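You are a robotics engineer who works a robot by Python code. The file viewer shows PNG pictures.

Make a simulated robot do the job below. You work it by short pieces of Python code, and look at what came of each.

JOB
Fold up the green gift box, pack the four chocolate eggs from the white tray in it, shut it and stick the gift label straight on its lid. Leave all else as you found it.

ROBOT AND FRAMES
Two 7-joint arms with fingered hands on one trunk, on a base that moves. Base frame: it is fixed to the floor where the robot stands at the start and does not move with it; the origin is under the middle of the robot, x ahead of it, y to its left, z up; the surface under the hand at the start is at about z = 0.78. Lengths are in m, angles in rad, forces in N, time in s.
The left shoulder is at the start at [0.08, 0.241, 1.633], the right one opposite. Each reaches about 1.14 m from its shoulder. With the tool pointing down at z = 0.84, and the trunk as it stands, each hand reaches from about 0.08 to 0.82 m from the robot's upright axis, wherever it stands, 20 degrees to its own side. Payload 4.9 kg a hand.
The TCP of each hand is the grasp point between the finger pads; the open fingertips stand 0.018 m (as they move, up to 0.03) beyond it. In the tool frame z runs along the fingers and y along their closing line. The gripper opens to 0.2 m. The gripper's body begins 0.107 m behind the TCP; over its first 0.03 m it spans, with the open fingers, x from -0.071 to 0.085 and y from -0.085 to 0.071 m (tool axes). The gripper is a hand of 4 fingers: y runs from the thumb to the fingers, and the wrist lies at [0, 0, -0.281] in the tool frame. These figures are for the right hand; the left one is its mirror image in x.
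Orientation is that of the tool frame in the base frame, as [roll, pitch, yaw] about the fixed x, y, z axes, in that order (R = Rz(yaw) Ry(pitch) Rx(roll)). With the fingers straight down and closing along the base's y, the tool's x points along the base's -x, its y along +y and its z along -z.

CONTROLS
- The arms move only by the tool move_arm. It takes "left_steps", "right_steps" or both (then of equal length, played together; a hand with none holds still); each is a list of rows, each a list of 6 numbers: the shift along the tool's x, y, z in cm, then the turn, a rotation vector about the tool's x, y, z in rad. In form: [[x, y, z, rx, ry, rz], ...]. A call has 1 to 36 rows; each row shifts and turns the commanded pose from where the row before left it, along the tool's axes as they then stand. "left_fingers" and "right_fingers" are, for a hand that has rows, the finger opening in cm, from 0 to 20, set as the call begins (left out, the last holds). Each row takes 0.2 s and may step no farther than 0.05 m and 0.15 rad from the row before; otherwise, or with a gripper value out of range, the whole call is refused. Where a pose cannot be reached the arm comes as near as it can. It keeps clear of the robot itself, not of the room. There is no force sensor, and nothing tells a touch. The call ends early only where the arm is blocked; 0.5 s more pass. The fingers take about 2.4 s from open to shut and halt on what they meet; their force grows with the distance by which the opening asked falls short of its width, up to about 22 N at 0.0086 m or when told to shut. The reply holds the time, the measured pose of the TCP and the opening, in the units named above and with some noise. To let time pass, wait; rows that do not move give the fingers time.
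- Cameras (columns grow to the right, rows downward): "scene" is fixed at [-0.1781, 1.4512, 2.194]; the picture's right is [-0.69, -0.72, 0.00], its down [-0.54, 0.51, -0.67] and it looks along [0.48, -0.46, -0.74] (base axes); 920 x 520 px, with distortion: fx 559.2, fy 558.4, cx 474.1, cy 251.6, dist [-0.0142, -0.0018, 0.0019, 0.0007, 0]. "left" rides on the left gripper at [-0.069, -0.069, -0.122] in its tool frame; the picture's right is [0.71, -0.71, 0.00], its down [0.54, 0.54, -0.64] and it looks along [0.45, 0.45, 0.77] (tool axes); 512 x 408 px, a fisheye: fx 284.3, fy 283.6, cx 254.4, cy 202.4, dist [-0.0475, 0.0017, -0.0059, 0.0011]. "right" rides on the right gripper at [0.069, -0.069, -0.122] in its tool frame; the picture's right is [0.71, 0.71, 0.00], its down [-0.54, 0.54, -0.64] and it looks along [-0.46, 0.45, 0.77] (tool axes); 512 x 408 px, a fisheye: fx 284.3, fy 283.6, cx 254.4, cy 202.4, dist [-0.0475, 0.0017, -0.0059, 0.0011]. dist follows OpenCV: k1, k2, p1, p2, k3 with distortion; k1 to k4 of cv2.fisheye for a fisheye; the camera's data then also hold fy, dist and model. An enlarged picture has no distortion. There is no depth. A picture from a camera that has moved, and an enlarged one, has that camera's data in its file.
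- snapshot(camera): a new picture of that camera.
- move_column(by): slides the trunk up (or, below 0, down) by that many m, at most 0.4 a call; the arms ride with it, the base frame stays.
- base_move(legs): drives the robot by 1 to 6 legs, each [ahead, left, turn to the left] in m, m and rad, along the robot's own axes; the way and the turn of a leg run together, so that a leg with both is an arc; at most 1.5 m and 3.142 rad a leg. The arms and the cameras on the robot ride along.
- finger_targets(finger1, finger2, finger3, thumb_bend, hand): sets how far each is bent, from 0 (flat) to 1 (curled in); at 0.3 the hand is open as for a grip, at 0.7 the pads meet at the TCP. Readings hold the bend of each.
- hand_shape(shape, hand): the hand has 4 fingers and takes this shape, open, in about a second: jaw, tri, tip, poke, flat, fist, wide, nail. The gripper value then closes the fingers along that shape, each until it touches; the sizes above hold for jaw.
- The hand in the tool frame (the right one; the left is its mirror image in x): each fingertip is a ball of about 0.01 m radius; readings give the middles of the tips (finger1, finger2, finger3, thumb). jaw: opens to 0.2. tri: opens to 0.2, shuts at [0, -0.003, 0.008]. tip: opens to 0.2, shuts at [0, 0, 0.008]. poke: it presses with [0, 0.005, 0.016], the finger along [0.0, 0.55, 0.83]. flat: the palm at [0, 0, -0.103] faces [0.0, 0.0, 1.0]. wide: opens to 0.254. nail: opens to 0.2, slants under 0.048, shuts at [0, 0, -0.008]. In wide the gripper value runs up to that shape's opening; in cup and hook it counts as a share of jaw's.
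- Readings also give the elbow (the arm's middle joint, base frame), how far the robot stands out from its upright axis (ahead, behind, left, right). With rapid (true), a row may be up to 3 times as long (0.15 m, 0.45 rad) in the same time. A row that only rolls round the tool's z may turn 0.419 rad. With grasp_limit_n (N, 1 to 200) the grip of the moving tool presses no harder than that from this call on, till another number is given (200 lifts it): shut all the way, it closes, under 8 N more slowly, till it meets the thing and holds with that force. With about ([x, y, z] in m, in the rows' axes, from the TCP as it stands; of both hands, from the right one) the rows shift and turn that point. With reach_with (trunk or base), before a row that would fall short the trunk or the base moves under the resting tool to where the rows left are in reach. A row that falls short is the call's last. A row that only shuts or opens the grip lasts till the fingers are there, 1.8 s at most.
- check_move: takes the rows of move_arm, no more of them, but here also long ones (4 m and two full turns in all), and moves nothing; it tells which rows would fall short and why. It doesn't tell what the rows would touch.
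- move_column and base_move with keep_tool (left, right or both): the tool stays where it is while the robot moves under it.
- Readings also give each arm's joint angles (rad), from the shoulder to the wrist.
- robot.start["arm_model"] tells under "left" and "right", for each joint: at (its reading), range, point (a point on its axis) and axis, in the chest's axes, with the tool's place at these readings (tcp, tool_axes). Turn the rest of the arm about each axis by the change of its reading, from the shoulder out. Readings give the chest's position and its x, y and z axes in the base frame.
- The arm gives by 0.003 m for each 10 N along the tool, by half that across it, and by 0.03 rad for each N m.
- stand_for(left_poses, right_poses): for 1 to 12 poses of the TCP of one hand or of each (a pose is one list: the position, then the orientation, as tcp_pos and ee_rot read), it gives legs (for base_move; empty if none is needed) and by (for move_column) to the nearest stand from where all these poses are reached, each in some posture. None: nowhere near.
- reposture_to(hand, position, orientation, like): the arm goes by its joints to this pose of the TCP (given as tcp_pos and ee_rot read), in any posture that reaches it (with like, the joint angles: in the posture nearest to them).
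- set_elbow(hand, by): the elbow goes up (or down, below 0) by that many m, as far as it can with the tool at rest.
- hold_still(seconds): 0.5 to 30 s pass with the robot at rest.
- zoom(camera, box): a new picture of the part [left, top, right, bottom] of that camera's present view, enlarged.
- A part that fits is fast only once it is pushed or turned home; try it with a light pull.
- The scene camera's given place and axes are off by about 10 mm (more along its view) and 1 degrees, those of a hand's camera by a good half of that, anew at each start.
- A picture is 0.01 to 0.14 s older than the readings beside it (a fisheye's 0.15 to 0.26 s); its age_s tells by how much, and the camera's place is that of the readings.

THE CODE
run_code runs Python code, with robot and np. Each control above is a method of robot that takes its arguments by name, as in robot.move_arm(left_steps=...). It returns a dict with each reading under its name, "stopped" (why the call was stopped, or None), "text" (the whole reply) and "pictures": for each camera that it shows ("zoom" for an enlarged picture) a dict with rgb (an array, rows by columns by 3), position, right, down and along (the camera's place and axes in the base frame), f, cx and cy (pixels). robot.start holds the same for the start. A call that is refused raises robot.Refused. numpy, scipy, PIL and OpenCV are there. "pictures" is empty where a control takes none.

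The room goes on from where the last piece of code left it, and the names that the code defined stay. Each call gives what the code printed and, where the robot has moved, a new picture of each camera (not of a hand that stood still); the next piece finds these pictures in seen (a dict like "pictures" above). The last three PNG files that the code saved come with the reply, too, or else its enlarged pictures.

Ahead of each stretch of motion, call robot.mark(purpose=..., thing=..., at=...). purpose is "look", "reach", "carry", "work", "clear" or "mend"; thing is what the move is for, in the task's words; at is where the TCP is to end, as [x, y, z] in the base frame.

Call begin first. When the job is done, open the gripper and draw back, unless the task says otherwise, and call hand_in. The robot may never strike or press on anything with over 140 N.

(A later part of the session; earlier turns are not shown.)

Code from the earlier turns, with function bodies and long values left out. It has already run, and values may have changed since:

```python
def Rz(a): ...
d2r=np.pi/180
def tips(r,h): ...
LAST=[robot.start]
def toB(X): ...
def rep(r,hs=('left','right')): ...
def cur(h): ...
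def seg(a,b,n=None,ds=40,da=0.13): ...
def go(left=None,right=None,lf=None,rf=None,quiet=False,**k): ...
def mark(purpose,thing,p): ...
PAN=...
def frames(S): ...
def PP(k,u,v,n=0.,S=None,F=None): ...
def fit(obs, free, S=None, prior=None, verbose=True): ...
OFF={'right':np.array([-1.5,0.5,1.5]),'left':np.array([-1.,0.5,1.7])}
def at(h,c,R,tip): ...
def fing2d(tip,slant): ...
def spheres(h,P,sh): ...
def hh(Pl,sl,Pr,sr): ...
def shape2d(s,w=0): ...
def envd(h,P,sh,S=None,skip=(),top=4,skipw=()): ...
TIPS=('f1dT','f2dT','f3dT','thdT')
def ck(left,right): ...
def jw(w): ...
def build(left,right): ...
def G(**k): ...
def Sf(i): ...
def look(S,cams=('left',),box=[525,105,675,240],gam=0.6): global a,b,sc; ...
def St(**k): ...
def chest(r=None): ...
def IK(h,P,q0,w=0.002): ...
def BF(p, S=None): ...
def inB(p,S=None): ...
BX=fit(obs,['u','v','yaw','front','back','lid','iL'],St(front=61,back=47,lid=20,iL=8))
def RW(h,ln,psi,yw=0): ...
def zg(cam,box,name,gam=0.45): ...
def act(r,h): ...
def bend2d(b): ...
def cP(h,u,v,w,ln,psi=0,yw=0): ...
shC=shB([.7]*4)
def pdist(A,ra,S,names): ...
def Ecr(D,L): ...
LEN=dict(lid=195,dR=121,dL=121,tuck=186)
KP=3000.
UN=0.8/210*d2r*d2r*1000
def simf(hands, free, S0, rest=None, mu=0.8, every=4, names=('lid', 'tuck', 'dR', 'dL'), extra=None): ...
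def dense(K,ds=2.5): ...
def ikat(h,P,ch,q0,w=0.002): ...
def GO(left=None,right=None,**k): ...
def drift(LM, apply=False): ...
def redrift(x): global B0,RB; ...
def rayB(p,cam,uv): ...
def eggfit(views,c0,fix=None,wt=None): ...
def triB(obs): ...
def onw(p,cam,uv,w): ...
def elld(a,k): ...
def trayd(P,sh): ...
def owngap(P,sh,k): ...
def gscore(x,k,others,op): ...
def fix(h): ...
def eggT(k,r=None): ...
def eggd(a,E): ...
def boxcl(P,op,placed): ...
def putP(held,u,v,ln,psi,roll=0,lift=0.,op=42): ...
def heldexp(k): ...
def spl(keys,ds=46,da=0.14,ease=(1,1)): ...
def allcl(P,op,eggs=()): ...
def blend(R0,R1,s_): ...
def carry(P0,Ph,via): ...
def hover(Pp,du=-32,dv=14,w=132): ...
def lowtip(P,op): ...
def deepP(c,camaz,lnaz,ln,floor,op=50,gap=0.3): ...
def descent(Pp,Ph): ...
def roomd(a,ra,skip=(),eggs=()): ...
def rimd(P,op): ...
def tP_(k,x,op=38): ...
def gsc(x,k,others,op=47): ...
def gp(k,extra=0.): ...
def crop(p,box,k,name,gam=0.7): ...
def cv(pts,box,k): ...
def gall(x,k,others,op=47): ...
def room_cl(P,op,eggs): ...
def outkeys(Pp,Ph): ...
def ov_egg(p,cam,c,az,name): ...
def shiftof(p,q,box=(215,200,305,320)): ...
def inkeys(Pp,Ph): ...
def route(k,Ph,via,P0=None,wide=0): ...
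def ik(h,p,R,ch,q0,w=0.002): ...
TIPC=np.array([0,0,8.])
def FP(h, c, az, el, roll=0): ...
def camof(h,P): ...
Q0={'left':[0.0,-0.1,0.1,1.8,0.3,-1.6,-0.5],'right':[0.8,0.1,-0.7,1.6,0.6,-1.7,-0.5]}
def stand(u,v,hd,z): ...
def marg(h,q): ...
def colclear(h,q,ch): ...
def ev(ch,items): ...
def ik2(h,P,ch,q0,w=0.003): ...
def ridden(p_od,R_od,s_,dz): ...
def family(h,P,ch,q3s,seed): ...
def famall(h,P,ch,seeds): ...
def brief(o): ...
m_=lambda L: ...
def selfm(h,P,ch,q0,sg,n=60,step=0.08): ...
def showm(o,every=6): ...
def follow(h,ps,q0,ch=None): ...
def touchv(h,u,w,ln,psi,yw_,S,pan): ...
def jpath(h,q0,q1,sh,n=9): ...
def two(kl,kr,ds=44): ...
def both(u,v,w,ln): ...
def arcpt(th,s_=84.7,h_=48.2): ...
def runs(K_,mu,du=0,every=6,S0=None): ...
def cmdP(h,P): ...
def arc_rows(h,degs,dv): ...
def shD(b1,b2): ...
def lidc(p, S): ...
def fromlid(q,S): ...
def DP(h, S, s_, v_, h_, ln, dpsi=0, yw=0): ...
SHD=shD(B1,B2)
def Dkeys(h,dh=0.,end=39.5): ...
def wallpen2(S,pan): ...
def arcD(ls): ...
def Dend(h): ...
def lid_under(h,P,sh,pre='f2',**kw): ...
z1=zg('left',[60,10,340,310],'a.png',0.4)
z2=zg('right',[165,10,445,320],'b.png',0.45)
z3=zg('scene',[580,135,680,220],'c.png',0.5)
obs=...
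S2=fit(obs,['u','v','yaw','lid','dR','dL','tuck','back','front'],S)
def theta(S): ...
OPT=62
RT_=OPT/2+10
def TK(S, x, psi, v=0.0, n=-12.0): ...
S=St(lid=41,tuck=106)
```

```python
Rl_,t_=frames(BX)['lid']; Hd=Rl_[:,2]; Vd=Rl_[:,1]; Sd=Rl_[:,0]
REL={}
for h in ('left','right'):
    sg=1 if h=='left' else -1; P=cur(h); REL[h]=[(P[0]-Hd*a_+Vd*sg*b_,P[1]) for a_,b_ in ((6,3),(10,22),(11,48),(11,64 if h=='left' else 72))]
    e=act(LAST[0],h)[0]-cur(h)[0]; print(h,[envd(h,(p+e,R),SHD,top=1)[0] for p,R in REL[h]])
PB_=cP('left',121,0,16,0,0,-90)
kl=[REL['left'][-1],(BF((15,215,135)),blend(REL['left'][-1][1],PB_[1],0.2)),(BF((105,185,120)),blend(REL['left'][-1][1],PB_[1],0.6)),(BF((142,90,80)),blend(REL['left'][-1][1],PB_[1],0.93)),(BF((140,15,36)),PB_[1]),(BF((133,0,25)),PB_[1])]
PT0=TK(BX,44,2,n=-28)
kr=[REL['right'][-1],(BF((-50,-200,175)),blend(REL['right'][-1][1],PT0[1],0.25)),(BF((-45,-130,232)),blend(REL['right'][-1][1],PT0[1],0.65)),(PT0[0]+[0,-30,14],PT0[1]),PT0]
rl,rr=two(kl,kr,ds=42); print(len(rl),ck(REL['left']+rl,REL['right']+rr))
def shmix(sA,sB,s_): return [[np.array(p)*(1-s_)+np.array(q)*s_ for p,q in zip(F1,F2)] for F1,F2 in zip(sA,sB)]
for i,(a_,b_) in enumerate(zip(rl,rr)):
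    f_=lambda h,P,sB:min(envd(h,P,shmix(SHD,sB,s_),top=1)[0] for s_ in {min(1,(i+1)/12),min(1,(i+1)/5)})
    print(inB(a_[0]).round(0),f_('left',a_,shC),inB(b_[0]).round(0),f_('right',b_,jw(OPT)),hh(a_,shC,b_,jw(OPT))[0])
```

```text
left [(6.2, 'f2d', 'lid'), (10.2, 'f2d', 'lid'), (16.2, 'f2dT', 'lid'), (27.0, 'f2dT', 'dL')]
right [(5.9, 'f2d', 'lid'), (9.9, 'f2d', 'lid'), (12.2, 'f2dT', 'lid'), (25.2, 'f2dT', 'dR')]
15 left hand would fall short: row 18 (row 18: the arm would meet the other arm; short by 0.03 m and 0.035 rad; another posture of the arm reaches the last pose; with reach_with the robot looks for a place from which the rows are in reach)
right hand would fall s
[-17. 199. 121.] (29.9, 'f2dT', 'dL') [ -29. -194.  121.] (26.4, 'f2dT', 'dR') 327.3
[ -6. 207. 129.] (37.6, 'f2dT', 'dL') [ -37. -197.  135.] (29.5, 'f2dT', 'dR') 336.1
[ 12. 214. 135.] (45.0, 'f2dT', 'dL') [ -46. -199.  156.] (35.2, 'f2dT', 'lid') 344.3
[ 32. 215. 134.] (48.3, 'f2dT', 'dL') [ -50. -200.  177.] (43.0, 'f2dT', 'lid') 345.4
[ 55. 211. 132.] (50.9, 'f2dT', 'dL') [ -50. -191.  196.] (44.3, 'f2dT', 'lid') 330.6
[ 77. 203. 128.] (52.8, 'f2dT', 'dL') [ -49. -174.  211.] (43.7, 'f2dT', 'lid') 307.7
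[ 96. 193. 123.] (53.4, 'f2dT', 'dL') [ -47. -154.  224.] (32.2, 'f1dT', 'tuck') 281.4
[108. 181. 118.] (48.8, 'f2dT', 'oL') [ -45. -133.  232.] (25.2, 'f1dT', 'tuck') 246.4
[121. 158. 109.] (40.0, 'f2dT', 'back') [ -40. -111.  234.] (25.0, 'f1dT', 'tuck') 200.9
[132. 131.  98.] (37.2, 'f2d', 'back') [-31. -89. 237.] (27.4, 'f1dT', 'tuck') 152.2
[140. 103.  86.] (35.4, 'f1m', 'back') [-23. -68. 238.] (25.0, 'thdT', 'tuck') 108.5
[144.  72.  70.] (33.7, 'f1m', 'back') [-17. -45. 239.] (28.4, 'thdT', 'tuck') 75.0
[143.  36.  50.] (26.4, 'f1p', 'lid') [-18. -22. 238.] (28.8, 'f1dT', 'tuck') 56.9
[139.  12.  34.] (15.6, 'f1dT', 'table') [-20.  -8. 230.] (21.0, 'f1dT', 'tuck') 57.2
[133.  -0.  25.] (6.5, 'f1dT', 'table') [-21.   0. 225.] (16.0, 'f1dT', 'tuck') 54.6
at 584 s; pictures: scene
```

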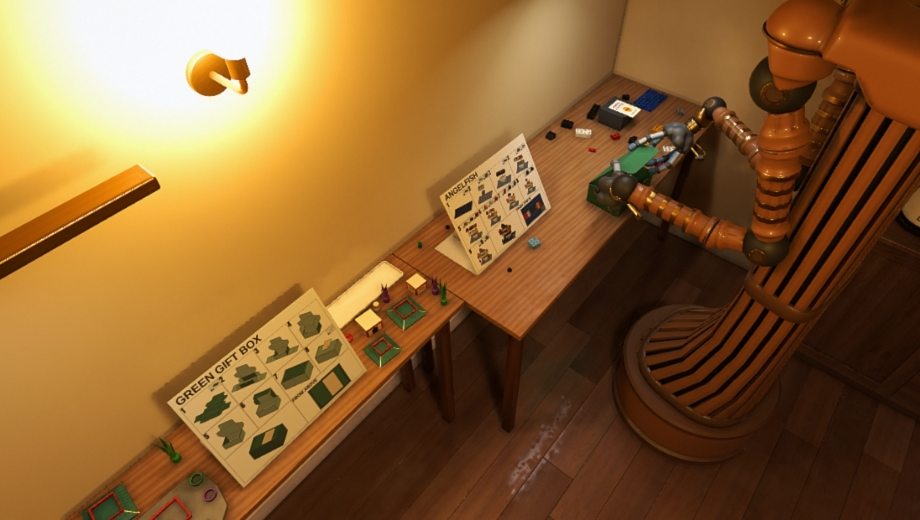

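```python
def backP(u,v,w,ln,yw_): return at('left',BF((u,v,w)),RW('left',ln,0,yw_)@Rz(90*d2r),TIPC)
def fingd(P,names=('back','lid')):
    a_,ra,na=spheres('left',P,shC); A=[];Rr=[];N_=[]
    for i in range(len(a_)-1):
        if na[i][:2]==na[i+1][:2] and na[i][0] in 'ft':
            for s_ in (0,.25,.5,.75): A.append(a_[i]*(1-s_)+a_[i+1]*s_); Rr.append(ra[i+1]); N_.append(na[i+1])
    A=np.array(A); D=pdist(A,np.array(Rr),BX,list(names)).min(0); out={}
    for f_ in ('f1','f2','f3','th'):
        m=[i for i,n in enumerate(N_) if n[:2]==f_]; i=m[D[m].argmin()]
        if D[i]<15: out[N_[i]]=(round(float(D[i]),1),inB(A[i])[1:].round(0).tolist())
    return out
for ln in (30,38):
  for yw_ in (0,-4,-8):
    P=backP(114,-38,20,ln,yw_); print(ln,yw_,fingd(P),envd('left',P,shC,top=2,skipw=('back','lid')),IK('left',P,Q0['left']),inB(P[0]+98*camof('left',P)).round(0))
```

```text
30 0 {'f1p': (-9.3, [41.0, 81.0]), 'f2m': (-2.7, [-40.0, 83.0])} [(6.0, 'thdT', 'table'), (21.7, 'f1m', 'base')] (array([-0.13,  0.35, -0.17,  1.06,  0.57, -1.23, -2.09]), np.float64(0.0), np.float64(0.0), array([-292.,  286.,  377.])) [114.  51. -22.]
30 -4 {'f1p': (-3.8, [43.0, 81.0]), 'f2m': (-2.7, [-38.0, 83.0])} [(6.0, 'f1dT', 'table'), (23.3, 'f1m', 'base')] (array([-0.13,  0.37, -0.17,  1.02,  0.58, -1.26, -2.16]), np.float64(0.0), np.float64(0.0), array([-281.,  281.,  383.])) [120.  51. -22.]
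30 -8 {'f1p': (1.9, [45.0, 81.0]), 'f2m': (-2.6, [-35.0, 83.0])} [(6.0, 'thdT', 'table'), (25.0, 'f1m', 'base')] (array([-0.13,  0.4 , -0.17,  0.98,  0.6 , -1.28, -2.23]), np.float64(0.0), np.float64(0.0), array([-271.,  277.,  389.])) [126.  50. -22.]
38 0 {'f1p': (-11.0, [60.0, 81.0]), 'f2m': (-2.8, [-31.0, 83.0])} [(5.1, 'thdT', 'table'), (10.0, 'palm', 'dL')] (array([-0.12,  0.33, -0.1 ,  1.02,  0.71, -1.2 , -2.23]), np.float64(0.0), np.float64(0.0), array([-295.,  292.,  375.])) [114.  44. -34.]
38 -4 {'f1p': (-4.3, [62.0, 81.0]), 'f2m': (-2.3, [-29.0, 83.0])} [(5.1, 'thdT', 'table'), (14.3, 'palm', 'dL')] (array([-0.12,  0.37, -0.09,  0.97,  0.72, -1.24, -2.3 ]), np.float64(0.0), np.float64(0.0), array([-282.,  286.,  381.])) [120.  44. -34.]
38 -8 {'f1p': (2.8, [64.0, 81.0]), 'f2m': (-1.6, [-27.0, 83.0])} [(5.1, 'thdT', 'table'), (17.6, 'f1p', 'dL')] (array([-0.12,  0.4 , -0.09,  0.92,  0.72, -1.27, -2.37]), np.float64(0.1), np.float64(0.0), array([-268.,  280.,  389.])) [125.  43. -34.]
at 584 s; pictures: none, as the robot has not moved
```

```python
PB_=backP(117,-40,20,32,-4.8); print(fingd(PB_)); RbB=Rz(BX['yaw']*d2r); U=RbB[:,0]; V=RbB[:,1]
kl=[REL['left'][-1],(BF((15,215,135)),blend(REL['left'][-1][1],PB_[1],0.2)),(BF((100,175,118)),blend(REL['left'][-1][1],PB_[1],0.6)),(BF((140,70,75)),blend(REL['left'][-1][1],PB_[1],0.93)),(PB_[0]+20*U+18*V+[0,0,12],PB_[1]),(PB_[0]+9*U+[0,0,1],PB_[1])]
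rl,rr=two(kl,kr,ds=42)
def foldkeys(): return [TK(St(lid=l_,tuck=t_),x,ps) for l_,t_,x,ps in ((39.3,50,44,2),(39.3,56,44,3.5),(39.5,63,44,6),(39.7,70,43.5,8.5),(40,77,43,11),(40.3,84,43,14),(40.6,91,42.5,17),(41,97,42,19),(41,102,42,20.5))]
def inarc(ls): return [TK(St(lid=l_,tuck=102),42,20.5+l_-41) for l_ in ls]
ext=foldkeys()[::2]+inarc([48,56,63,68])
print(len(rl),ck(REL['left']+rl+[PB_]*len(ext),REL['right']+rr+ext))
for i,(a_,b_) in enumerate(zip(rl,rr)):
    f_=lambda h,P,sB:min(envd(h,P,shmix(SHD,sB,s_),top=1)[0] for s_ in {min(1,(i+1)/12),min(1,(i+1)/5)})
    print(inB(a_[0]).round(0),f_('left',a_,shC),inB(b_[0]).round(0),f_('right',b_,jw(OPT)),hh(a_,shC,b_,jw(OPT))[0])
```

```text
{'f1p': (0.3, [46.0, 81.0]), 'f2m': (0.3, [-37.0, 83.0])}
14 every row is in reach
[-16. 200. 121.] (32.0, 'f2dT', 'dL') [ -30. -194.  122.] (26.5, 'f2dT', 'dR') 328.9
[ -3. 209. 130.] (42.3, 'f2dT', 'dL') [ -38. -197.  137.] (29.8, 'f2dT', 'dR') 339.4
[ 17. 215. 135.] (51.0, 'f2dT', 'dL') [ -47. -200.  160.] (36.3, 'f2dT', 'lid') 348.2
[ 39. 213. 133.] (53.5, 'f2dT', 'dL') [ -50. -199.  182.] (43.7, 'f2dT', 'lid') 347.2
[ 64. 203. 129.] (53.1, 'f2dT', 'dL') [ -49. -185.  201.] (44.1, 'f2dT', 'lid') 330.0
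[ 86. 189. 123.] (50.8, 'f2dT', 'lid') [ -48. -166.  217.] (38.9, 'f1dT', 'tuck') 302.8
[101. 174. 117.] (45.9, 'f2dT', 'lid') [ -46. -143.  228.] (27.8, 'f1dT', 'tuck') 272.0
[116. 146. 106.] (37.0, 'f2dT', 'lid') [ -43. -120.  233.] (24.0, 'f1dT', 'tuck') 232.7
[130. 113.  93.] (28.2, 'f1d', 'back') [-34. -96. 236.] (26.6, 'f1dT', 'tuck') 191.6
[139.  78.  78.] (24.8, 'f1m', 'back') [-25. -73. 238.] (24.9, 'thdT', 'tuck') 148.5
[142.  41.  64.] (23.0, 'f1p', 'back') [-17. -49. 239.] (27.8, 'thdT', 'tuck') 107.5
[141.   2.  48.] (23.8, 'f1p', 'back') [-17. -24. 238.] (29.4, 'f1dT', 'tuck') 81.3
[135. -24.  35.] (14.4, 'thdT', 'table') [-20.  -8. 231.] (21.5, 'f1dT', 'tuck') 75.2
[126. -36.  28.] (6.8, 'f1dT', 'table') [-21.   0. 225.] (16.0, 'f1dT', 'tuck') 63.3
at 584 s; pictures: scene
```

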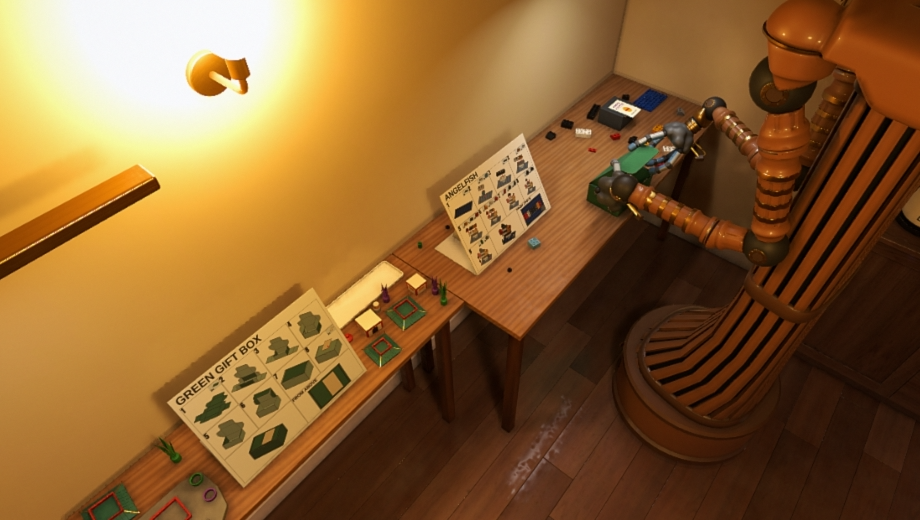

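```python
mark('clear','lid of the green gift box',REL['left'][-1][0])
r=GO(left=REL['left'][:2],right=REL['right'][:2]); look(BX,('left','right'),box=[545,85,675,225])
```

```text
t 585.0 stopped None base [0.0841, 0.0052, -0.029] chest z 1.5622
  left tcpB [-76.6 147.3 112.8] err [ 1.1  2.3 -2.4] [-2.  3.  6.] w 0.0337 fingers [0.55, 0.3, 0.68, 0.7]
    tipsB [[-115.4, 119.9, 106.6], [-39.0, 73.4, 183.5], [-61.9, 146.6, 106.8], [-77.5, 147.9, 100.5]] q [0.248, -0.354, -0.075, 1.934, 0.674, -1.197, -1.148]
  right tcpB [-117.9 -144.4  112.9] err [1.6 0.2 0.6] [3. 2. 1.] w 0.033 fingers [0.55, 0.31, 0.68, 0.7]
    tipsB [[-147.7, -107.8, 106.5], [-61.7, -86.2, 183.0], [-104.3, -146.9, 108.2], [-118.8, -146.0, 103.2]] q [1.084, -0.237, -0.672, 1.789, 0.634, -1.539, -1.496]
at 585 s; pictures: scene, right, left, o1.png, o3.png, o2.png
```

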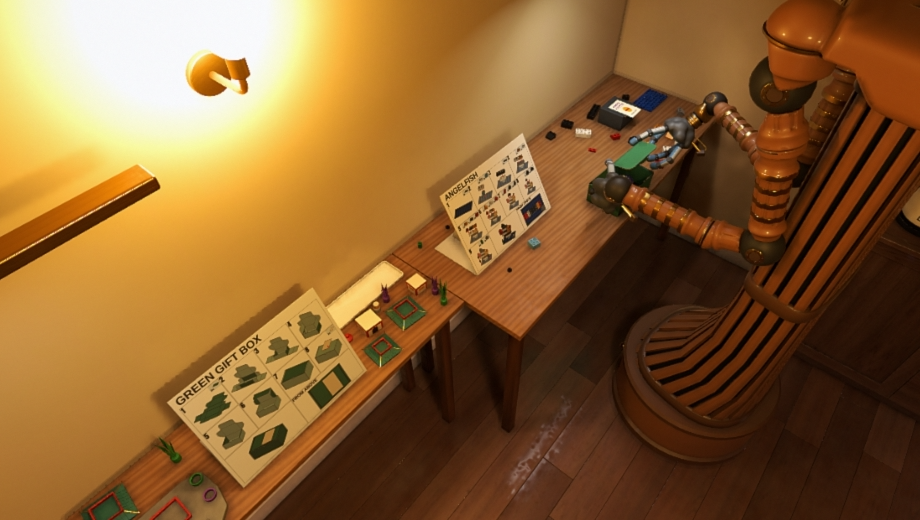

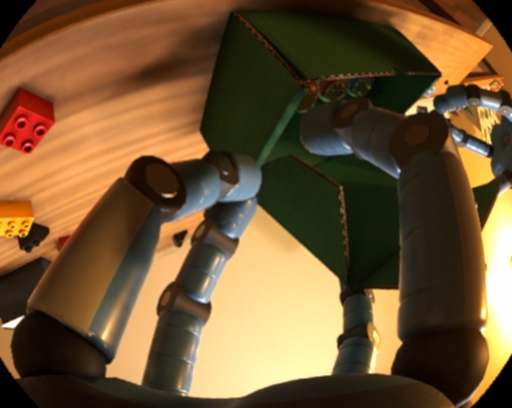

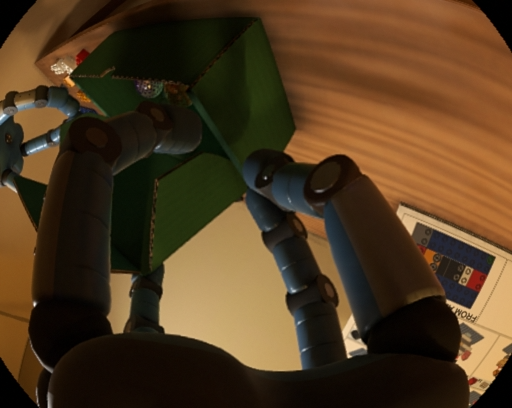

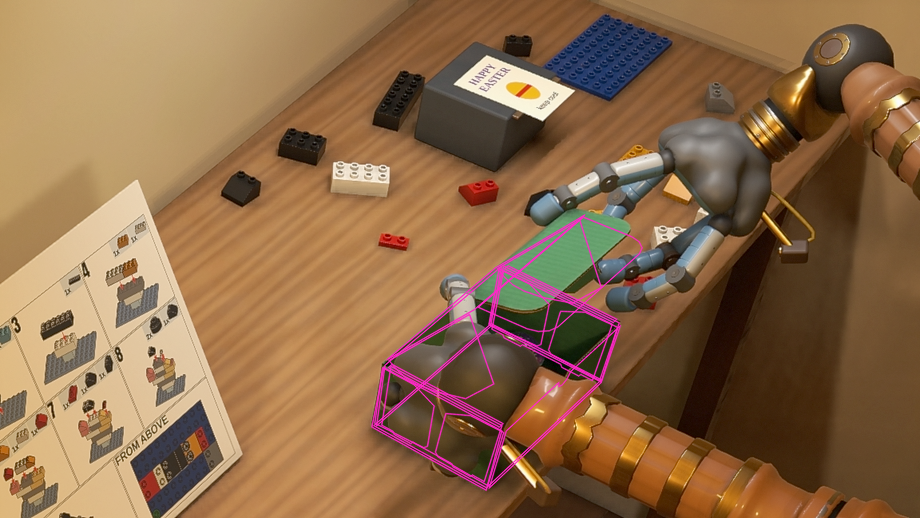

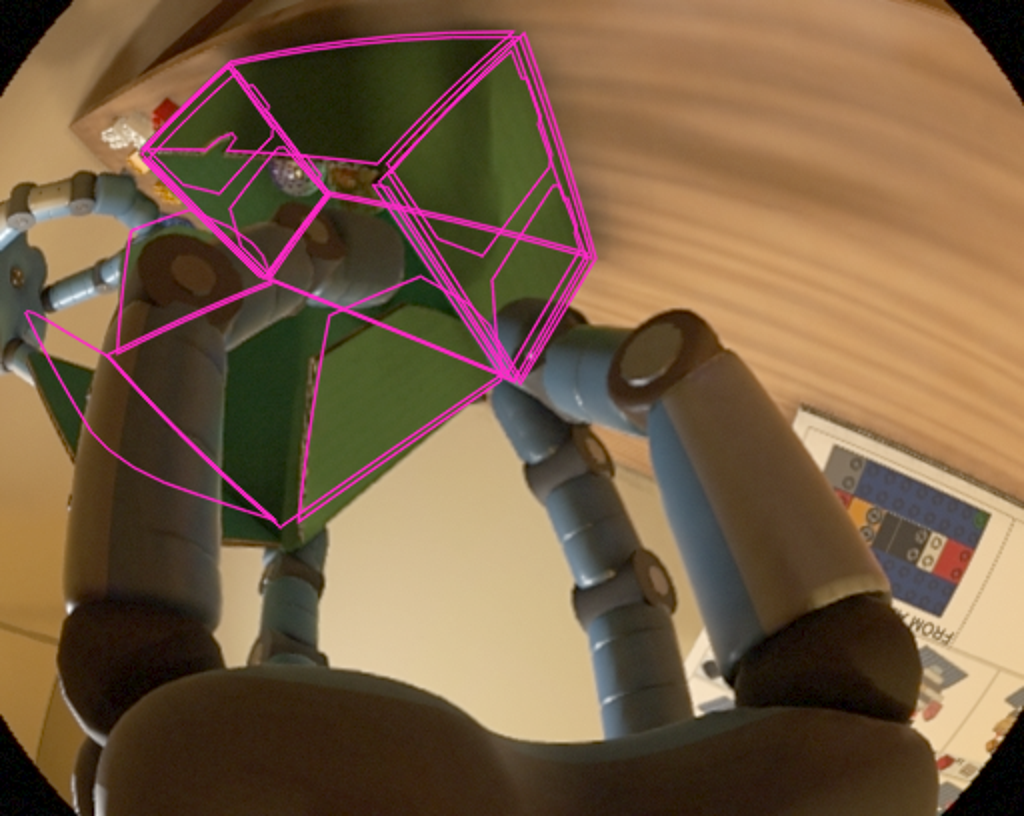

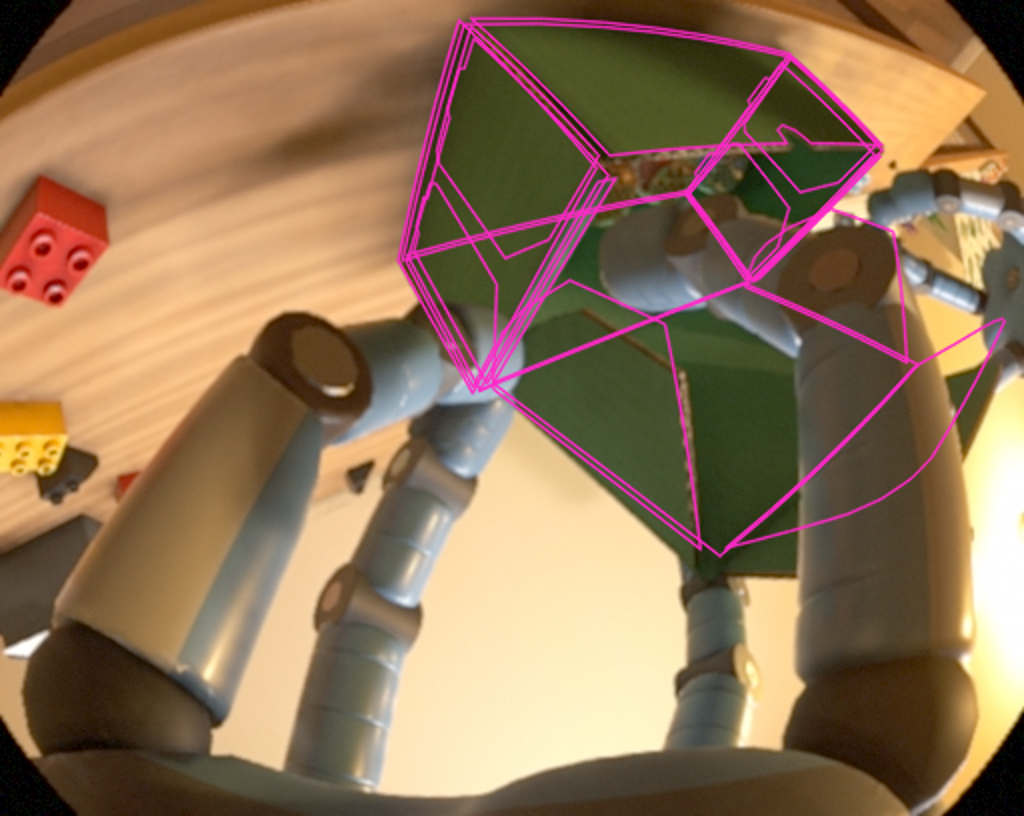

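```python
z1=zg('left',[90,130,290,330],'a.png',0.4); z2=zg('right',[230,130,430,330],'b.png',0.45); z3=zg('scene',[590,125,670,190],'c.png',0.5)
```

```text
at 585 s; pictures: a.png, b.png, c.png
```

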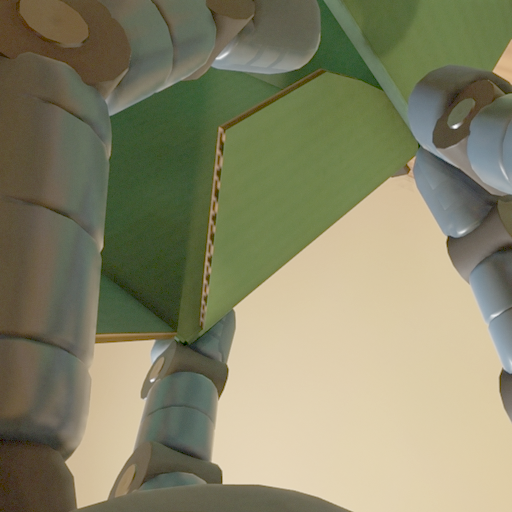

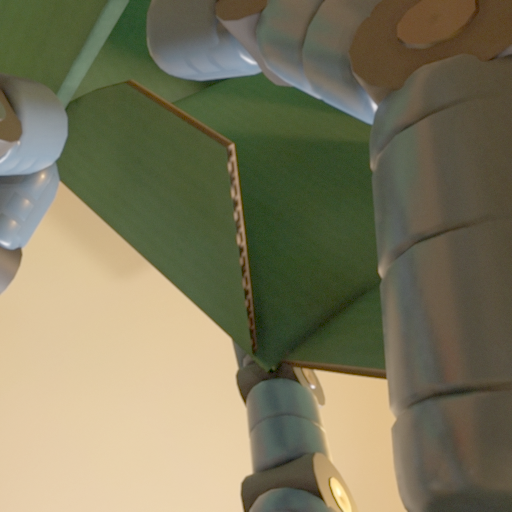

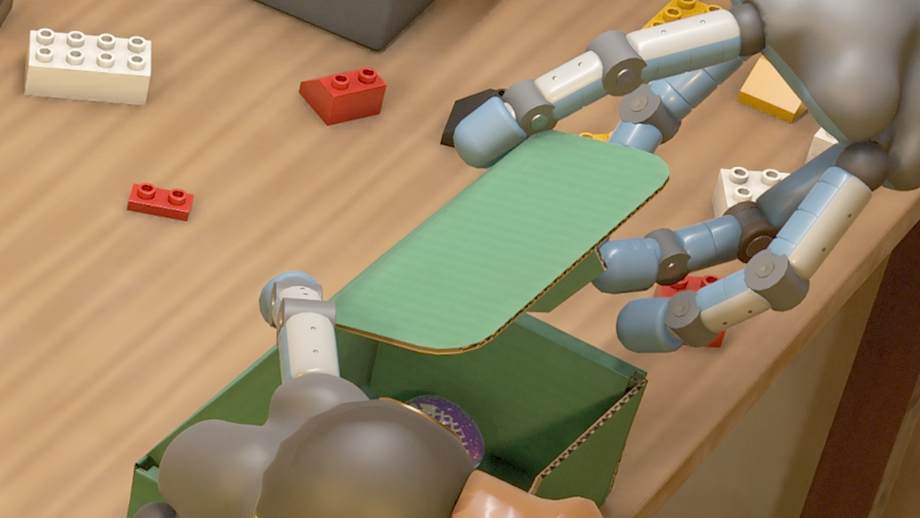

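```python
import inspect
print({k:(v[0],v[1],v[2],np.array(v[3]).tolist()) for k,v in PAN.items() if k in ('base','back','lid','tuck','dL','dR','front','oL','sL','iL')})
print(OPT,RT_,TIPC)
look(St(lid=33),cams=('left','right'),box=[545,85,675,225])
rep(LAST[0])
```

```text
{'base': (None, None, None, [[-66.5, -108.0], [-66.5, 108.0], [66.5, 108.0], [66.5, -108.0]]), 'front': ('base', (-66.5, 0), (0, 1), [[-66.5, -105.0], [-66.5, 105.0], [-143.5, 105.0], [-143.5, 11.0], [-136.0, 7.5], [-133.0, 0.0], [-136.0, -7.5], [-143.5, -11.0], [-143.5, -105.0]]), 'back': ('base', (66.5, 0), (0, -1), [[66.5, -105.0], [66.5, 105.0], [144.5, 105.0], [144.5, -105.0]]), 'lid': ('back', (144.5, 0), (0, -1), [[144.5, -97.5], [144.5, 97.5], [276.0, 97.5], [276.0, -97.5]]), 'tuck': ('lid', (276, 0), (0, -1), [[276, -93], [276, 93], [328, 93], [338, 90], [345, 83], [348, 73], [348, -73], [345, -83], [338, -90], [328, -93]]), 'dL': ('lid', (0, 97.5), (1, 0), [[147.5, 97.5], [148.5, 108.0], [152.0, 120.0], [159.0, 131.0], [175.0, 147.0], [202.0, 166.5], [243.0, 166.5], [269.0, 97.5]]), 'oL': ('base', (0, 108), (1, 0), [[-67.5, 108.0], [-67.5, 186.5], [67.5, 186.5], [67.5, 108.0]]), 'sL': ('oL', (0, 186.5), (1, 0), [[-63.5, 186.5], [-63.5, 193.0], [63.5, 193.0], [63.5, 186.5]]), 'iL': ('sL', (0, 193), (1, 0), [[-63.5, 193.0], [-60.5, 269.0], [-47.0, 269.0], [-45.0, 272.0], [-25.0, 272.0], [-23.0, 269.0], [23.0, 269.0], [25.0, 272.0], [45.0, 272.0], [47.0, 269.0], [60.5, 269.0], [63.5, 193.0]]), 'dR': ('lid', (0, -97.5), (-1, 0), [[147.5, -97.5], [148.5, -108.0], [152.0, -120.0], [159.0, -131.0], [175.0, -147.0], [202.0, -166.5], [243.0, -166.5], [269.0, -97.5]])}
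62 41.0 [0. 0. 8.]
t 585.0 stopped None base [0.0841, 0.0052, -0.029] chest z 1.5622
  left tcpB [-76.6 147.3 112.8] err [ 1.1  2.3 -2.4] [-2.  3.  6.] w 0.0337 fingers [0.55, 0.3, 0.68, 0.7]
    tipsB [[-115.4, 119.9, 106.6], [-39.0, 73.4, 183.5], [-61.9, 146.6, 106.8], [-77.5, 147.9, 100.5]] q [0.248, -0.354, -0.075, 1.934, 0.674, -1.197, -1.148]
  right tcpB [-117.9 -144.4  112.9] err [1.6 0.2 0.6] [3. 2. 1.] w 0.033 fingers [0.55, 0.31, 0.68, 0.7]
    tipsB [[-147.7, -107.8, 106.5], [-61.7, -86.2, 183.0], [-104.3, -146.9, 108.2], [-118.8, -146.0, 103.2]] q [1.084, -0.237, -0.672, 1.789, 0.634, -1.539, -1.496]
at 585 s; pictures: o1.png, o3.png, o2.png
```

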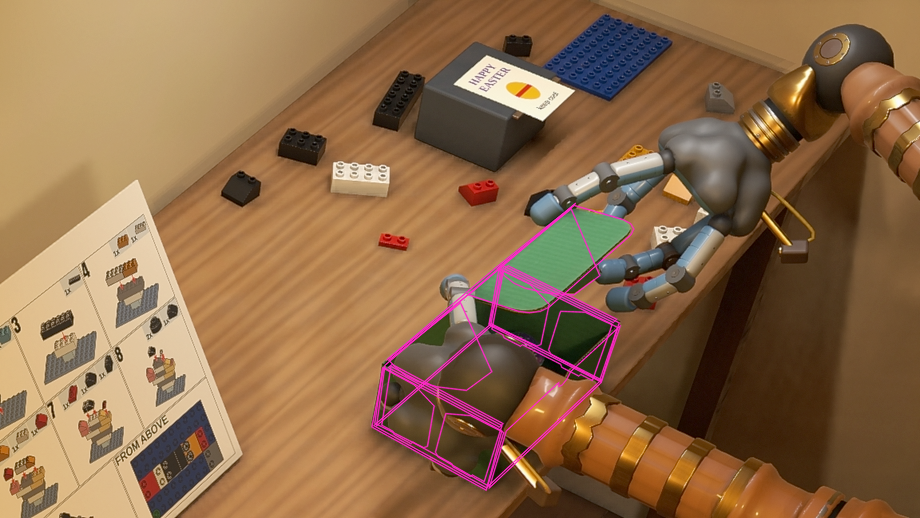

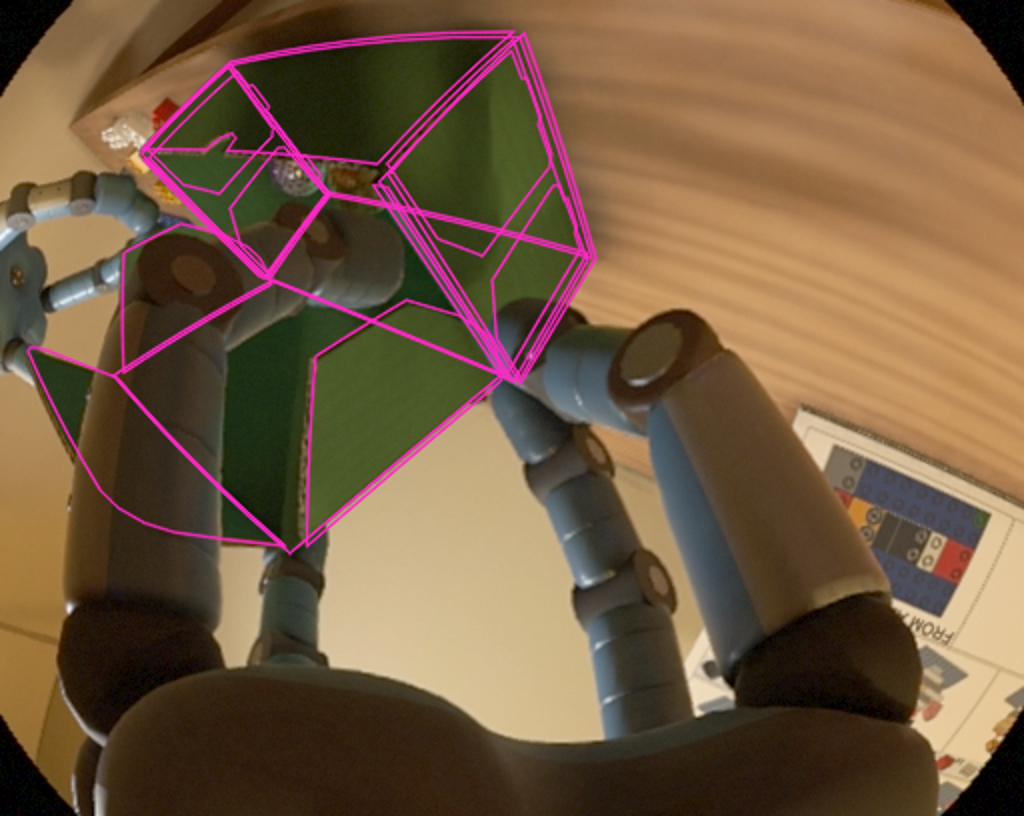

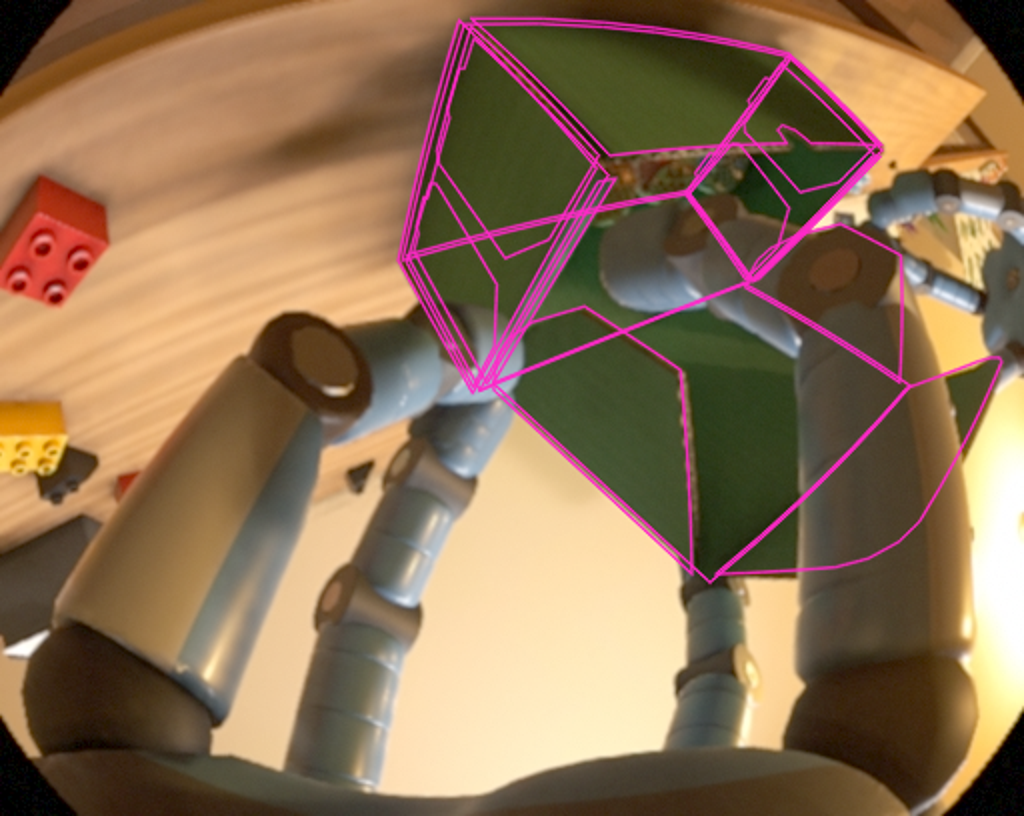

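```python
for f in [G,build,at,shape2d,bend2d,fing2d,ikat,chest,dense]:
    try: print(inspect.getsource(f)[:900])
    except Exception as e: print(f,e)
print(OFF, OPT, RT_)
try:
    obs=[('left',z1,(323,71),'dL',(202,166.5,0)),('left',z1,(222,127),'dL',(243,166.5,0)),('left',z1,(202,328),'dL',(269,97.5,0)),('left',z1,(185,345),'lid',(276,97.5,0)),
     ('right',z2,(130,82),'dR',(202,-166.5,0)),('right',z2,(231,146),'dR',(243,-166.5,0)),('right',z2,(254,352),'dR',(269,-97.5,0)),('right',z2,(272,372),'lid',(276,-97.5,0))]
    S1=fit(obs,['lid'],St(lid=33)); S2=fit(obs,['lid','u','v','yaw','dL','dR'],St(lid=33))
except Exception as e: print(e)
r=LAST[0]
for h in ('left','right'):
    P=act(r,h); bb=r[h+'_bend']; print(h,lid_under(h,P,shD(bb[0],bb[1])),[lidc(t,St(lid=33)).round(1).tolist() for t in toB(tips(r,h))*1000],[inB(t).round(1).tolist() for t in toB(tips(r,h))*1000]); print(P[1].round(3))
print([ (inB(p[0]).round(1).tolist()) for p in REL[0]] if isinstance(REL,(list,tuple)) else REL)
```

```text
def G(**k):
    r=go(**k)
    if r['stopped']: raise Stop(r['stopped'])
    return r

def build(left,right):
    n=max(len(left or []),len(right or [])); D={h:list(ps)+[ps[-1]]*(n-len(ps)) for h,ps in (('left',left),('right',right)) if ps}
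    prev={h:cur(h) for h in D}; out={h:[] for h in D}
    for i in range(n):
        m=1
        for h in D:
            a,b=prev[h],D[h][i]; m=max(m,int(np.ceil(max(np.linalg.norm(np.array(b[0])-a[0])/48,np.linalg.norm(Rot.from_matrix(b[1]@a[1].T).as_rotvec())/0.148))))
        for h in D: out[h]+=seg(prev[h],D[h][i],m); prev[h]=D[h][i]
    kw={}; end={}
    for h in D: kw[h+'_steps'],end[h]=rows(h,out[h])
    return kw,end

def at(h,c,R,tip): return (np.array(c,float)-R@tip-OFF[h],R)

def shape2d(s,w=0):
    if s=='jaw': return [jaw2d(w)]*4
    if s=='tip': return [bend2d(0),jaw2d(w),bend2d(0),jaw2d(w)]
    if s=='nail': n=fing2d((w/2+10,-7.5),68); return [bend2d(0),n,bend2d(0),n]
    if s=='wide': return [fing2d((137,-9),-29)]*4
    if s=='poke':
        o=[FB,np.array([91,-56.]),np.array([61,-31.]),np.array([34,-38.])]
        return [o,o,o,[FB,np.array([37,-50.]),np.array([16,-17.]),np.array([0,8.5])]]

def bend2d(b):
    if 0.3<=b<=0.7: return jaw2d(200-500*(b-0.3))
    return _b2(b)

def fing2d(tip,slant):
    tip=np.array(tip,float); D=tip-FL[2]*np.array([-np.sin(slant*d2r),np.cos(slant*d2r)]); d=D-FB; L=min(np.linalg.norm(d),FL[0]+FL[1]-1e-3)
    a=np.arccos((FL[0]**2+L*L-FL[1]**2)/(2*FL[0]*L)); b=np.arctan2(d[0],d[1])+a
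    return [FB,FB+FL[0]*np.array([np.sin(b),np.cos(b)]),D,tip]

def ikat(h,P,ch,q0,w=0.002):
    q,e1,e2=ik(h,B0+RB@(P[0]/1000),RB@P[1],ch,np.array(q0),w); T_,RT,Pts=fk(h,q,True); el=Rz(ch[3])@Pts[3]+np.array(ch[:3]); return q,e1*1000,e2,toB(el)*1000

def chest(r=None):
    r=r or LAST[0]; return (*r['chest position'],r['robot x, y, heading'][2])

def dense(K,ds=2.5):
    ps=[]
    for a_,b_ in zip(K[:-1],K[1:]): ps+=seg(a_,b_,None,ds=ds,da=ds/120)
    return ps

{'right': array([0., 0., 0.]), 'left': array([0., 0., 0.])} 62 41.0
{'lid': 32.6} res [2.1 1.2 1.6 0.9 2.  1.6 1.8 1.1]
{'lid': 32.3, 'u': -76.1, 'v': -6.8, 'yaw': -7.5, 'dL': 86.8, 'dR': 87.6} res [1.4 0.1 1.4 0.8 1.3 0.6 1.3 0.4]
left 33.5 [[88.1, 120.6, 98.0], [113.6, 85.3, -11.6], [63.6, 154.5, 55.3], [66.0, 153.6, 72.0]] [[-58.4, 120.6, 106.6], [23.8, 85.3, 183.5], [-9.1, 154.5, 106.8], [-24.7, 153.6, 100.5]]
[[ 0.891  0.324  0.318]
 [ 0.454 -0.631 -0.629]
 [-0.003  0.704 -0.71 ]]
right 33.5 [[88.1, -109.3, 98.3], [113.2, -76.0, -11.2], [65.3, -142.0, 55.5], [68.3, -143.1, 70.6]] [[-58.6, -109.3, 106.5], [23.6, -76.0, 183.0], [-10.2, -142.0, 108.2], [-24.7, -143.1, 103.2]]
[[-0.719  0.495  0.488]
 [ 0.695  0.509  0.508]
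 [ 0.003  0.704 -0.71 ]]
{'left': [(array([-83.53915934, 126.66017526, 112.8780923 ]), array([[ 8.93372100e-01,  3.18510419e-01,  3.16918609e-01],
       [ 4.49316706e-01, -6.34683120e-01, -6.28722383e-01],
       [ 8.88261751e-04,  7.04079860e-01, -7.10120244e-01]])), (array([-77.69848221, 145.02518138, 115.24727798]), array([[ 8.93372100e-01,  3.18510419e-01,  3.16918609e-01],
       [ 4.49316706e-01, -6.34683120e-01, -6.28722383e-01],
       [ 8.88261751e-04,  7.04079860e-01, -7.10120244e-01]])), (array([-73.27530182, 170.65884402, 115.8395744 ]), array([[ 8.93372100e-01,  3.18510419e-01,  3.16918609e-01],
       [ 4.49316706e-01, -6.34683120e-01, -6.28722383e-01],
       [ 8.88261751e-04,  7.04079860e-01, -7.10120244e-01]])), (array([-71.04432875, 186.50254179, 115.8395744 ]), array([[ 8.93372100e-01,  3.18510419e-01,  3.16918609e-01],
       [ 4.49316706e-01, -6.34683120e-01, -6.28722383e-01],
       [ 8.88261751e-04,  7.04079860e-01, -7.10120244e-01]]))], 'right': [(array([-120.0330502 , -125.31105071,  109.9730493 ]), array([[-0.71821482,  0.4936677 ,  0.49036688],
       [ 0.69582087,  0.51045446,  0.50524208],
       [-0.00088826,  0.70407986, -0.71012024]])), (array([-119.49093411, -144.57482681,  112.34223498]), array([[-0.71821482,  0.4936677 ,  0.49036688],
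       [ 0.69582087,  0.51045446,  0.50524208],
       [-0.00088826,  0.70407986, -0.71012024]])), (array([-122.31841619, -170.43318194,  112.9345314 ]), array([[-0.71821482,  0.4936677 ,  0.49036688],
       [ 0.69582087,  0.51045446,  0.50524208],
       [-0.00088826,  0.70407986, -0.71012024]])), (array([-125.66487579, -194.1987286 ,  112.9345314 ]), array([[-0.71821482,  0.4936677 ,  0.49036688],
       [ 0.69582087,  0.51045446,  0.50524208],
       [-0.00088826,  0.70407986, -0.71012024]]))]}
at 585 s; pictures: none, as the robot has not moved
```

```python
BX.update(lid=32.6,u=-75.3,v=-7.2,yaw=-7.7)
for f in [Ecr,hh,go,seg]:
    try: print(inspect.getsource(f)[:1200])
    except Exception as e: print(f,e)
print(LEN,KP,UN)
PB_=backP(117,-40,20,32,-4.8); print(fingd(PB_),envd('left',PB_,shC))
for l_,t_,x,ps in ((33,50,44,2),(33,56,44,3.5),(33,70,43.5,8.5),(33,84,43,14),(33,102,42,20.5),(33,102,42,13)):
    S=St(lid=l_,tuck=t_); P=TK(S,x,ps); a_,ra,na=spheres('right',P,jw(62)); D=pdist(a_,ra,S,['lid','tuck'])
    T=[i for i,n in enumerate(na) if n.endswith('T')]
    print(l_,t_,[(na[i],inB(a_[i]).round(0).tolist(),D[:,i].round(1).tolist()) for i in T[:4:1]],hh(act(LAST[0],'left'),shD(.55,.3),P,jw(62)) if True else '')
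print([inB(p[0]).round(0).tolist() for p in kr]); print([inB(p[0]).round(0).tolist() for p in kl])
```

```text
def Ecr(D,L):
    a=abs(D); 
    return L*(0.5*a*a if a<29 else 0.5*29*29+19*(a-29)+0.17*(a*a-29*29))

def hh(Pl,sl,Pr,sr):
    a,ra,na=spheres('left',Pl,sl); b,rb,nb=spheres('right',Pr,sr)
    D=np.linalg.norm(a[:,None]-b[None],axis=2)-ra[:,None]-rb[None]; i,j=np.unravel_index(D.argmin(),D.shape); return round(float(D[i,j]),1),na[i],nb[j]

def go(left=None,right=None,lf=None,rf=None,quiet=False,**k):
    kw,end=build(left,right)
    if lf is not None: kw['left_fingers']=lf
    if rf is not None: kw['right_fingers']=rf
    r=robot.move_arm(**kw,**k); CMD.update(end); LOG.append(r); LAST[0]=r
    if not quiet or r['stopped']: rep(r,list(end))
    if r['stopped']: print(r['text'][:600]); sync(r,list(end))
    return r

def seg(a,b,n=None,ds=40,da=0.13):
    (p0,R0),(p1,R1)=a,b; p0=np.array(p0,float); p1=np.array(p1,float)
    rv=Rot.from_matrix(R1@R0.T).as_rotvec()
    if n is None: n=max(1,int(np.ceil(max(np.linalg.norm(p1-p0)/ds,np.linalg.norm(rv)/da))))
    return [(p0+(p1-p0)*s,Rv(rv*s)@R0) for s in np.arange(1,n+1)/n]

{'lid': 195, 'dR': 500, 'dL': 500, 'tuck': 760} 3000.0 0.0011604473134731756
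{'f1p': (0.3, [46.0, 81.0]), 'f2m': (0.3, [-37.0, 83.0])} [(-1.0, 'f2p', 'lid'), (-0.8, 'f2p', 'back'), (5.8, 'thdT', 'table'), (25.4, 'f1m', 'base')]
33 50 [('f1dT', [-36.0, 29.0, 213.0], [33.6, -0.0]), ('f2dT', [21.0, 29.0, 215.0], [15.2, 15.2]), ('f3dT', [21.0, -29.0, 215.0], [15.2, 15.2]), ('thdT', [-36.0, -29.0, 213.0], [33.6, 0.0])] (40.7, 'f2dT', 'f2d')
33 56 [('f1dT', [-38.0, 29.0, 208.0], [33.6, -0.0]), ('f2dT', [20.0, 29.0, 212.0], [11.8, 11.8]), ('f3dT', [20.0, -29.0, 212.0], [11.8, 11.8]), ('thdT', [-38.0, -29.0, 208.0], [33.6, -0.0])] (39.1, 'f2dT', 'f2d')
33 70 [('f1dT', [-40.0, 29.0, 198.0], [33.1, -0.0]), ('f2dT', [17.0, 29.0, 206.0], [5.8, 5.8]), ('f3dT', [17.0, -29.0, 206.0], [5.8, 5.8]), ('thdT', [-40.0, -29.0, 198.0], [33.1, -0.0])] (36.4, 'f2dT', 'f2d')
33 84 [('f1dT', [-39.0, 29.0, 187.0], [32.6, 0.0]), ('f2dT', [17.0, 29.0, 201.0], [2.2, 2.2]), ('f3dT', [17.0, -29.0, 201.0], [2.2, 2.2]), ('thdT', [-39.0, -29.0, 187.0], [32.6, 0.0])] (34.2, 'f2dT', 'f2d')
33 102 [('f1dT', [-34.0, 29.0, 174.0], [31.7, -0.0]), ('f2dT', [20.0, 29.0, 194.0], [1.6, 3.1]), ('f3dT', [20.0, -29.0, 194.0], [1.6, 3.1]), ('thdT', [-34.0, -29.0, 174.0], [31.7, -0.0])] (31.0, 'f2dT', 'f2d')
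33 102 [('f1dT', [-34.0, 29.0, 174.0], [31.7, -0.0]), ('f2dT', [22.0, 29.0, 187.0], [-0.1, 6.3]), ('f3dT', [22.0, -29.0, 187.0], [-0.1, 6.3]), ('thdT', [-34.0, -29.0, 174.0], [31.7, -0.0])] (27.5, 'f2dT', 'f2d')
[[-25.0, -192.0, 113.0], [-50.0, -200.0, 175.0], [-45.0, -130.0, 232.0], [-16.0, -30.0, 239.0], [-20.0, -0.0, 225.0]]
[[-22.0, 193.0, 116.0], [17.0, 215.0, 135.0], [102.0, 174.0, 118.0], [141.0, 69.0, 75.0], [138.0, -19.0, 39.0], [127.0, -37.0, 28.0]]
at 585 s; pictures: none, as the robot has not moved
```

```python
FK=((32.6,50,44,-3),(32.6,56,44,-2),(33,63,44,0),(33.3,70,43.5,2.5),(33.7,77,43,5),(34.2,84,43,8),(34.6,91,42.5,11),(35,97,42,13),(35,102,42,14.5))
def foldkeys(): return [TK(St(lid=l_,tuck=t_),x,ps) for l_,t_,x,ps in FK]
K_=foldkeys(); AR=inarc([38,42,46,50,54,58,62,65,68])
PL=act(LAST[0],'left'); far=(PL[0]+[0,300,0],PL[1])
for Lt,mu in ((186,0.8),(186,0.3),(400,0.8),(760,0.8)):
    LEN['tuck']=Lt; print('---',Lt,mu)
    p1=dense([(K_[0][0]+[0,0,8],K_[0][1])]+K_[:4]); p2=[K_[3]]*4; p3=dense(K_[3:]); p4=dense([K_[-1]]+AR)
    ps=p1+p2+p3+p4; print(len(p1),len(p2),len(p3),len(p4))
    S_=simf([('right',ps,jw(62)),('left',[PL]*len(p1)+[far],shD(.55,.3))],['lid','tuck'],St(lid=33.4,tuck=50),rest={'lid':8,'tuck':50},mu=mu,every=6,names=('lid','tuck'))
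```

```text
--- 186 0.8
12 4 13 33
5 [ -8.  -0. 208.] [33. 54.] {'lid:Lf2d': 1.0, 'tuck:Rf1dT': 0.7, 'tuck:RthdT': 0.7}
11 [-12.  -0. 198.] [35. 66.] {'tuck:Rf1dT': 2.4, 'tuck:RthdT': 2.4}
17 [-12.   0. 195.] [35. 71.] {'tuck:Rf1dT': 3.2, 'tuck:RthdT': 3.2}
23 [-12.  -0. 186.] [37. 84.] {'tuck:Rf1dT': 5.2, 'tuck:RthdT': 5.2}
29 [-11.  -0. 176.] [40. 99.] {'tuck:Rf1dT': 6.7, 'tuck:RthdT': 6.7}
35 [-21.  -0. 167.] [46. 99.] {'tuck:Rf1dT': 6.9, 'tuck:RthdT': 6.9}
41 [-30.  -0. 157.] [53. 99.] {'tuck:Rf1dT': 7.2, 'tuck:RthdT': 7.2}
47 [-37.  -0. 146.] [59. 98.] {'tuck:Rf1dT': 7.4, 'tuck:RthdT': 7.4}
53 [-44.  -0. 134.] [66. 98.] {'tuck:Rf1dT': 7.7, 'tuck:RthdT': 7.7}
59 [-49.   0. 122.] [72. 98.] {'tuck:Rf1dT': 7.9, 'tuck:RthdT': 7.9}
61 [-50.  -0. 118.] [74. 98.] {'tuck:Rf1dT': 8.0, 'tuck:RthdT': 8.0}
--- 186 0.3
12 4 13 33
5 [ -8.  -0. 208.] [33. 55.] {'lid:Lf2d': 1.2, 'tuck:Rf1dT': 0.7, 'tuck:RthdT': 0.7}
11 [-12.  -0. 198.] [35. 66.] {'tuck:Rf1dT': 2.5, 'tuck:RthdT': 2.5}
17 [-12.   0. 195.] [36. 70.] {'tuck:Rf1dT': 3.1, 'tuck:RthdT': 3.1}
23 [-12.  -0. 186.] [38. 84.] {'tuck:Rf1dT': 5.3, 'tuck:RthdT': 5.3}
29 [-11.  -0. 176.] [40. 99.] {'tuck:Rf1dT': 6.9, 'tuck:RthdT': 6.9}
35 [-21.  -0. 167.] [47. 99.] {'tuck:Rf1dT': 7.0, 'tuck:RthdT': 7.0}
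41 [-30.  -0. 157.] [53. 99.] {'tuck:Rf1dT': 7.2, 'tuck:RthdT': 7.2}
47 [-37.  -0. 146.] [59. 98.] {'tuck:Rf1dT': 7.4, 'tuck:RthdT': 7.4}
53 [-44.  -0. 134.] [66. 98.] {'tuck:Rf1dT': 7.6, 'tuck:RthdT': 7.6}
59 [-49.   0. 122.] [72. 98.] {'tuck:Rf1dT': 7.8, 'tuck:RthdT': 7.8}
61 [-50.  -0. 118.] [74. 98.] {'tuck:Rf1dT': 7.8, 'tuck:RthdT': 7.8}
--- 400 0.8
12 4 13 33
5 [ -8.  -0. 208.] [33. 54.] {'tuck:Rf1dT': 1.1, 'tuck:RthdT': 1.1}
11 [-12.  -0. 198.] [35. 64.] {'tuck:Rf1dT': 4.7, 'tuck:RthdT': 4.7}
17 [-12.   0. 195.] [36. 68.] {'tuck:Rf1dT': 6.2, 'tuck:RthdT': 6.2}
23 [-12.  -0. 186.] [38. 82.] {'tuck:Rf1dT': 11.1, 'tuck:RthdT': 11.1}
29 [-11.  -0. 176.] [41. 97.] {'tuck:Rf1dT': 14.6, 'tuck:RthdT': 14.6}
35 [-21.  -0. 167.] [47. 97.] {'tuck:Rf1dT': 15.0, 'tuck:RthdT': 15.0}
41 [-30.  -0. 157.] [53. 96.] {'tuck:Rf1dT': 15.5, 'tuck:RthdT': 15.5}
47 [-37.  -0. 146.] [60. 96.] {'tuck:Rf1dT': 16.0, 'tuck:RthdT': 16.0}
53 [-44.  -0. 134.] [66. 96.] {'tuck:Rf1dT': 16.6, 'tuck:RthdT': 16.6}
59 [-49.   0. 122.] [73. 95.] {'tuck:Rf1dT': 17.1, 'tuck:RthdT': 17.1}
61 [-50.  -0. 118.] [75. 95.] {'tuck:Rf1dT': 17.3, 'tuck:RthdT': 17.3}
--- 760 0.8
12 4 13 33
5 [ -8.  -0. 208.] [34. 53.] {'tuck:Rf1dT': 1.8, 'tuck:RthdT': 1.8}
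11 [-12.  -0. 198.] [37. 60.] {'tuck:Rf1dT': 6.6, 'tuck:RthdT': 6.6}
17 [-12.   0. 195.] [38. 62.] {'tuck:Rf1dT': 8.9, 'tuck:RthdT': 8.9}
23 [-12.  -0. 186.] [40. 76.] {'tuck:Rf1dT': 20.5, 'tuck:RthdT': 20.5}
29 [-11.  -0. 176.] [42. 92.] {'tuck:Rf1dT': 29.4, 'tuck:RthdT': 29.4}
35 [-21.  -0. 167.] [49. 91.] {'tuck:Rf1dT': 30.2, 'tuck:RthdT': 30.2}
41 [-30.  -0. 157.] [55. 91.] {'tuck:Rf1dT': 31.0, 'tuck:RthdT': 31.0}
47 [-37.  -0. 146.] [61. 90.] {'tuck:Rf1dT': 31.8, 'tuck:RthdT': 31.8}
53 [-44.  -0. 134.] [68. 89.] {'tuck:Rf1dT': 32.7, 'tuck:RthdT': 32.7}
59 [-49.   0. 122.] [74. 89.] {'tuck:Rf1dT': 33.5, 'tuck:RthdT': 33.5}
61 [-50.  -0. 118.] [76. 88.] {'tuck:Rf1dT': 33.8, 'tuck:RthdT': 33.8}
at 585 s; pictures: none, as the robot has not moved
```

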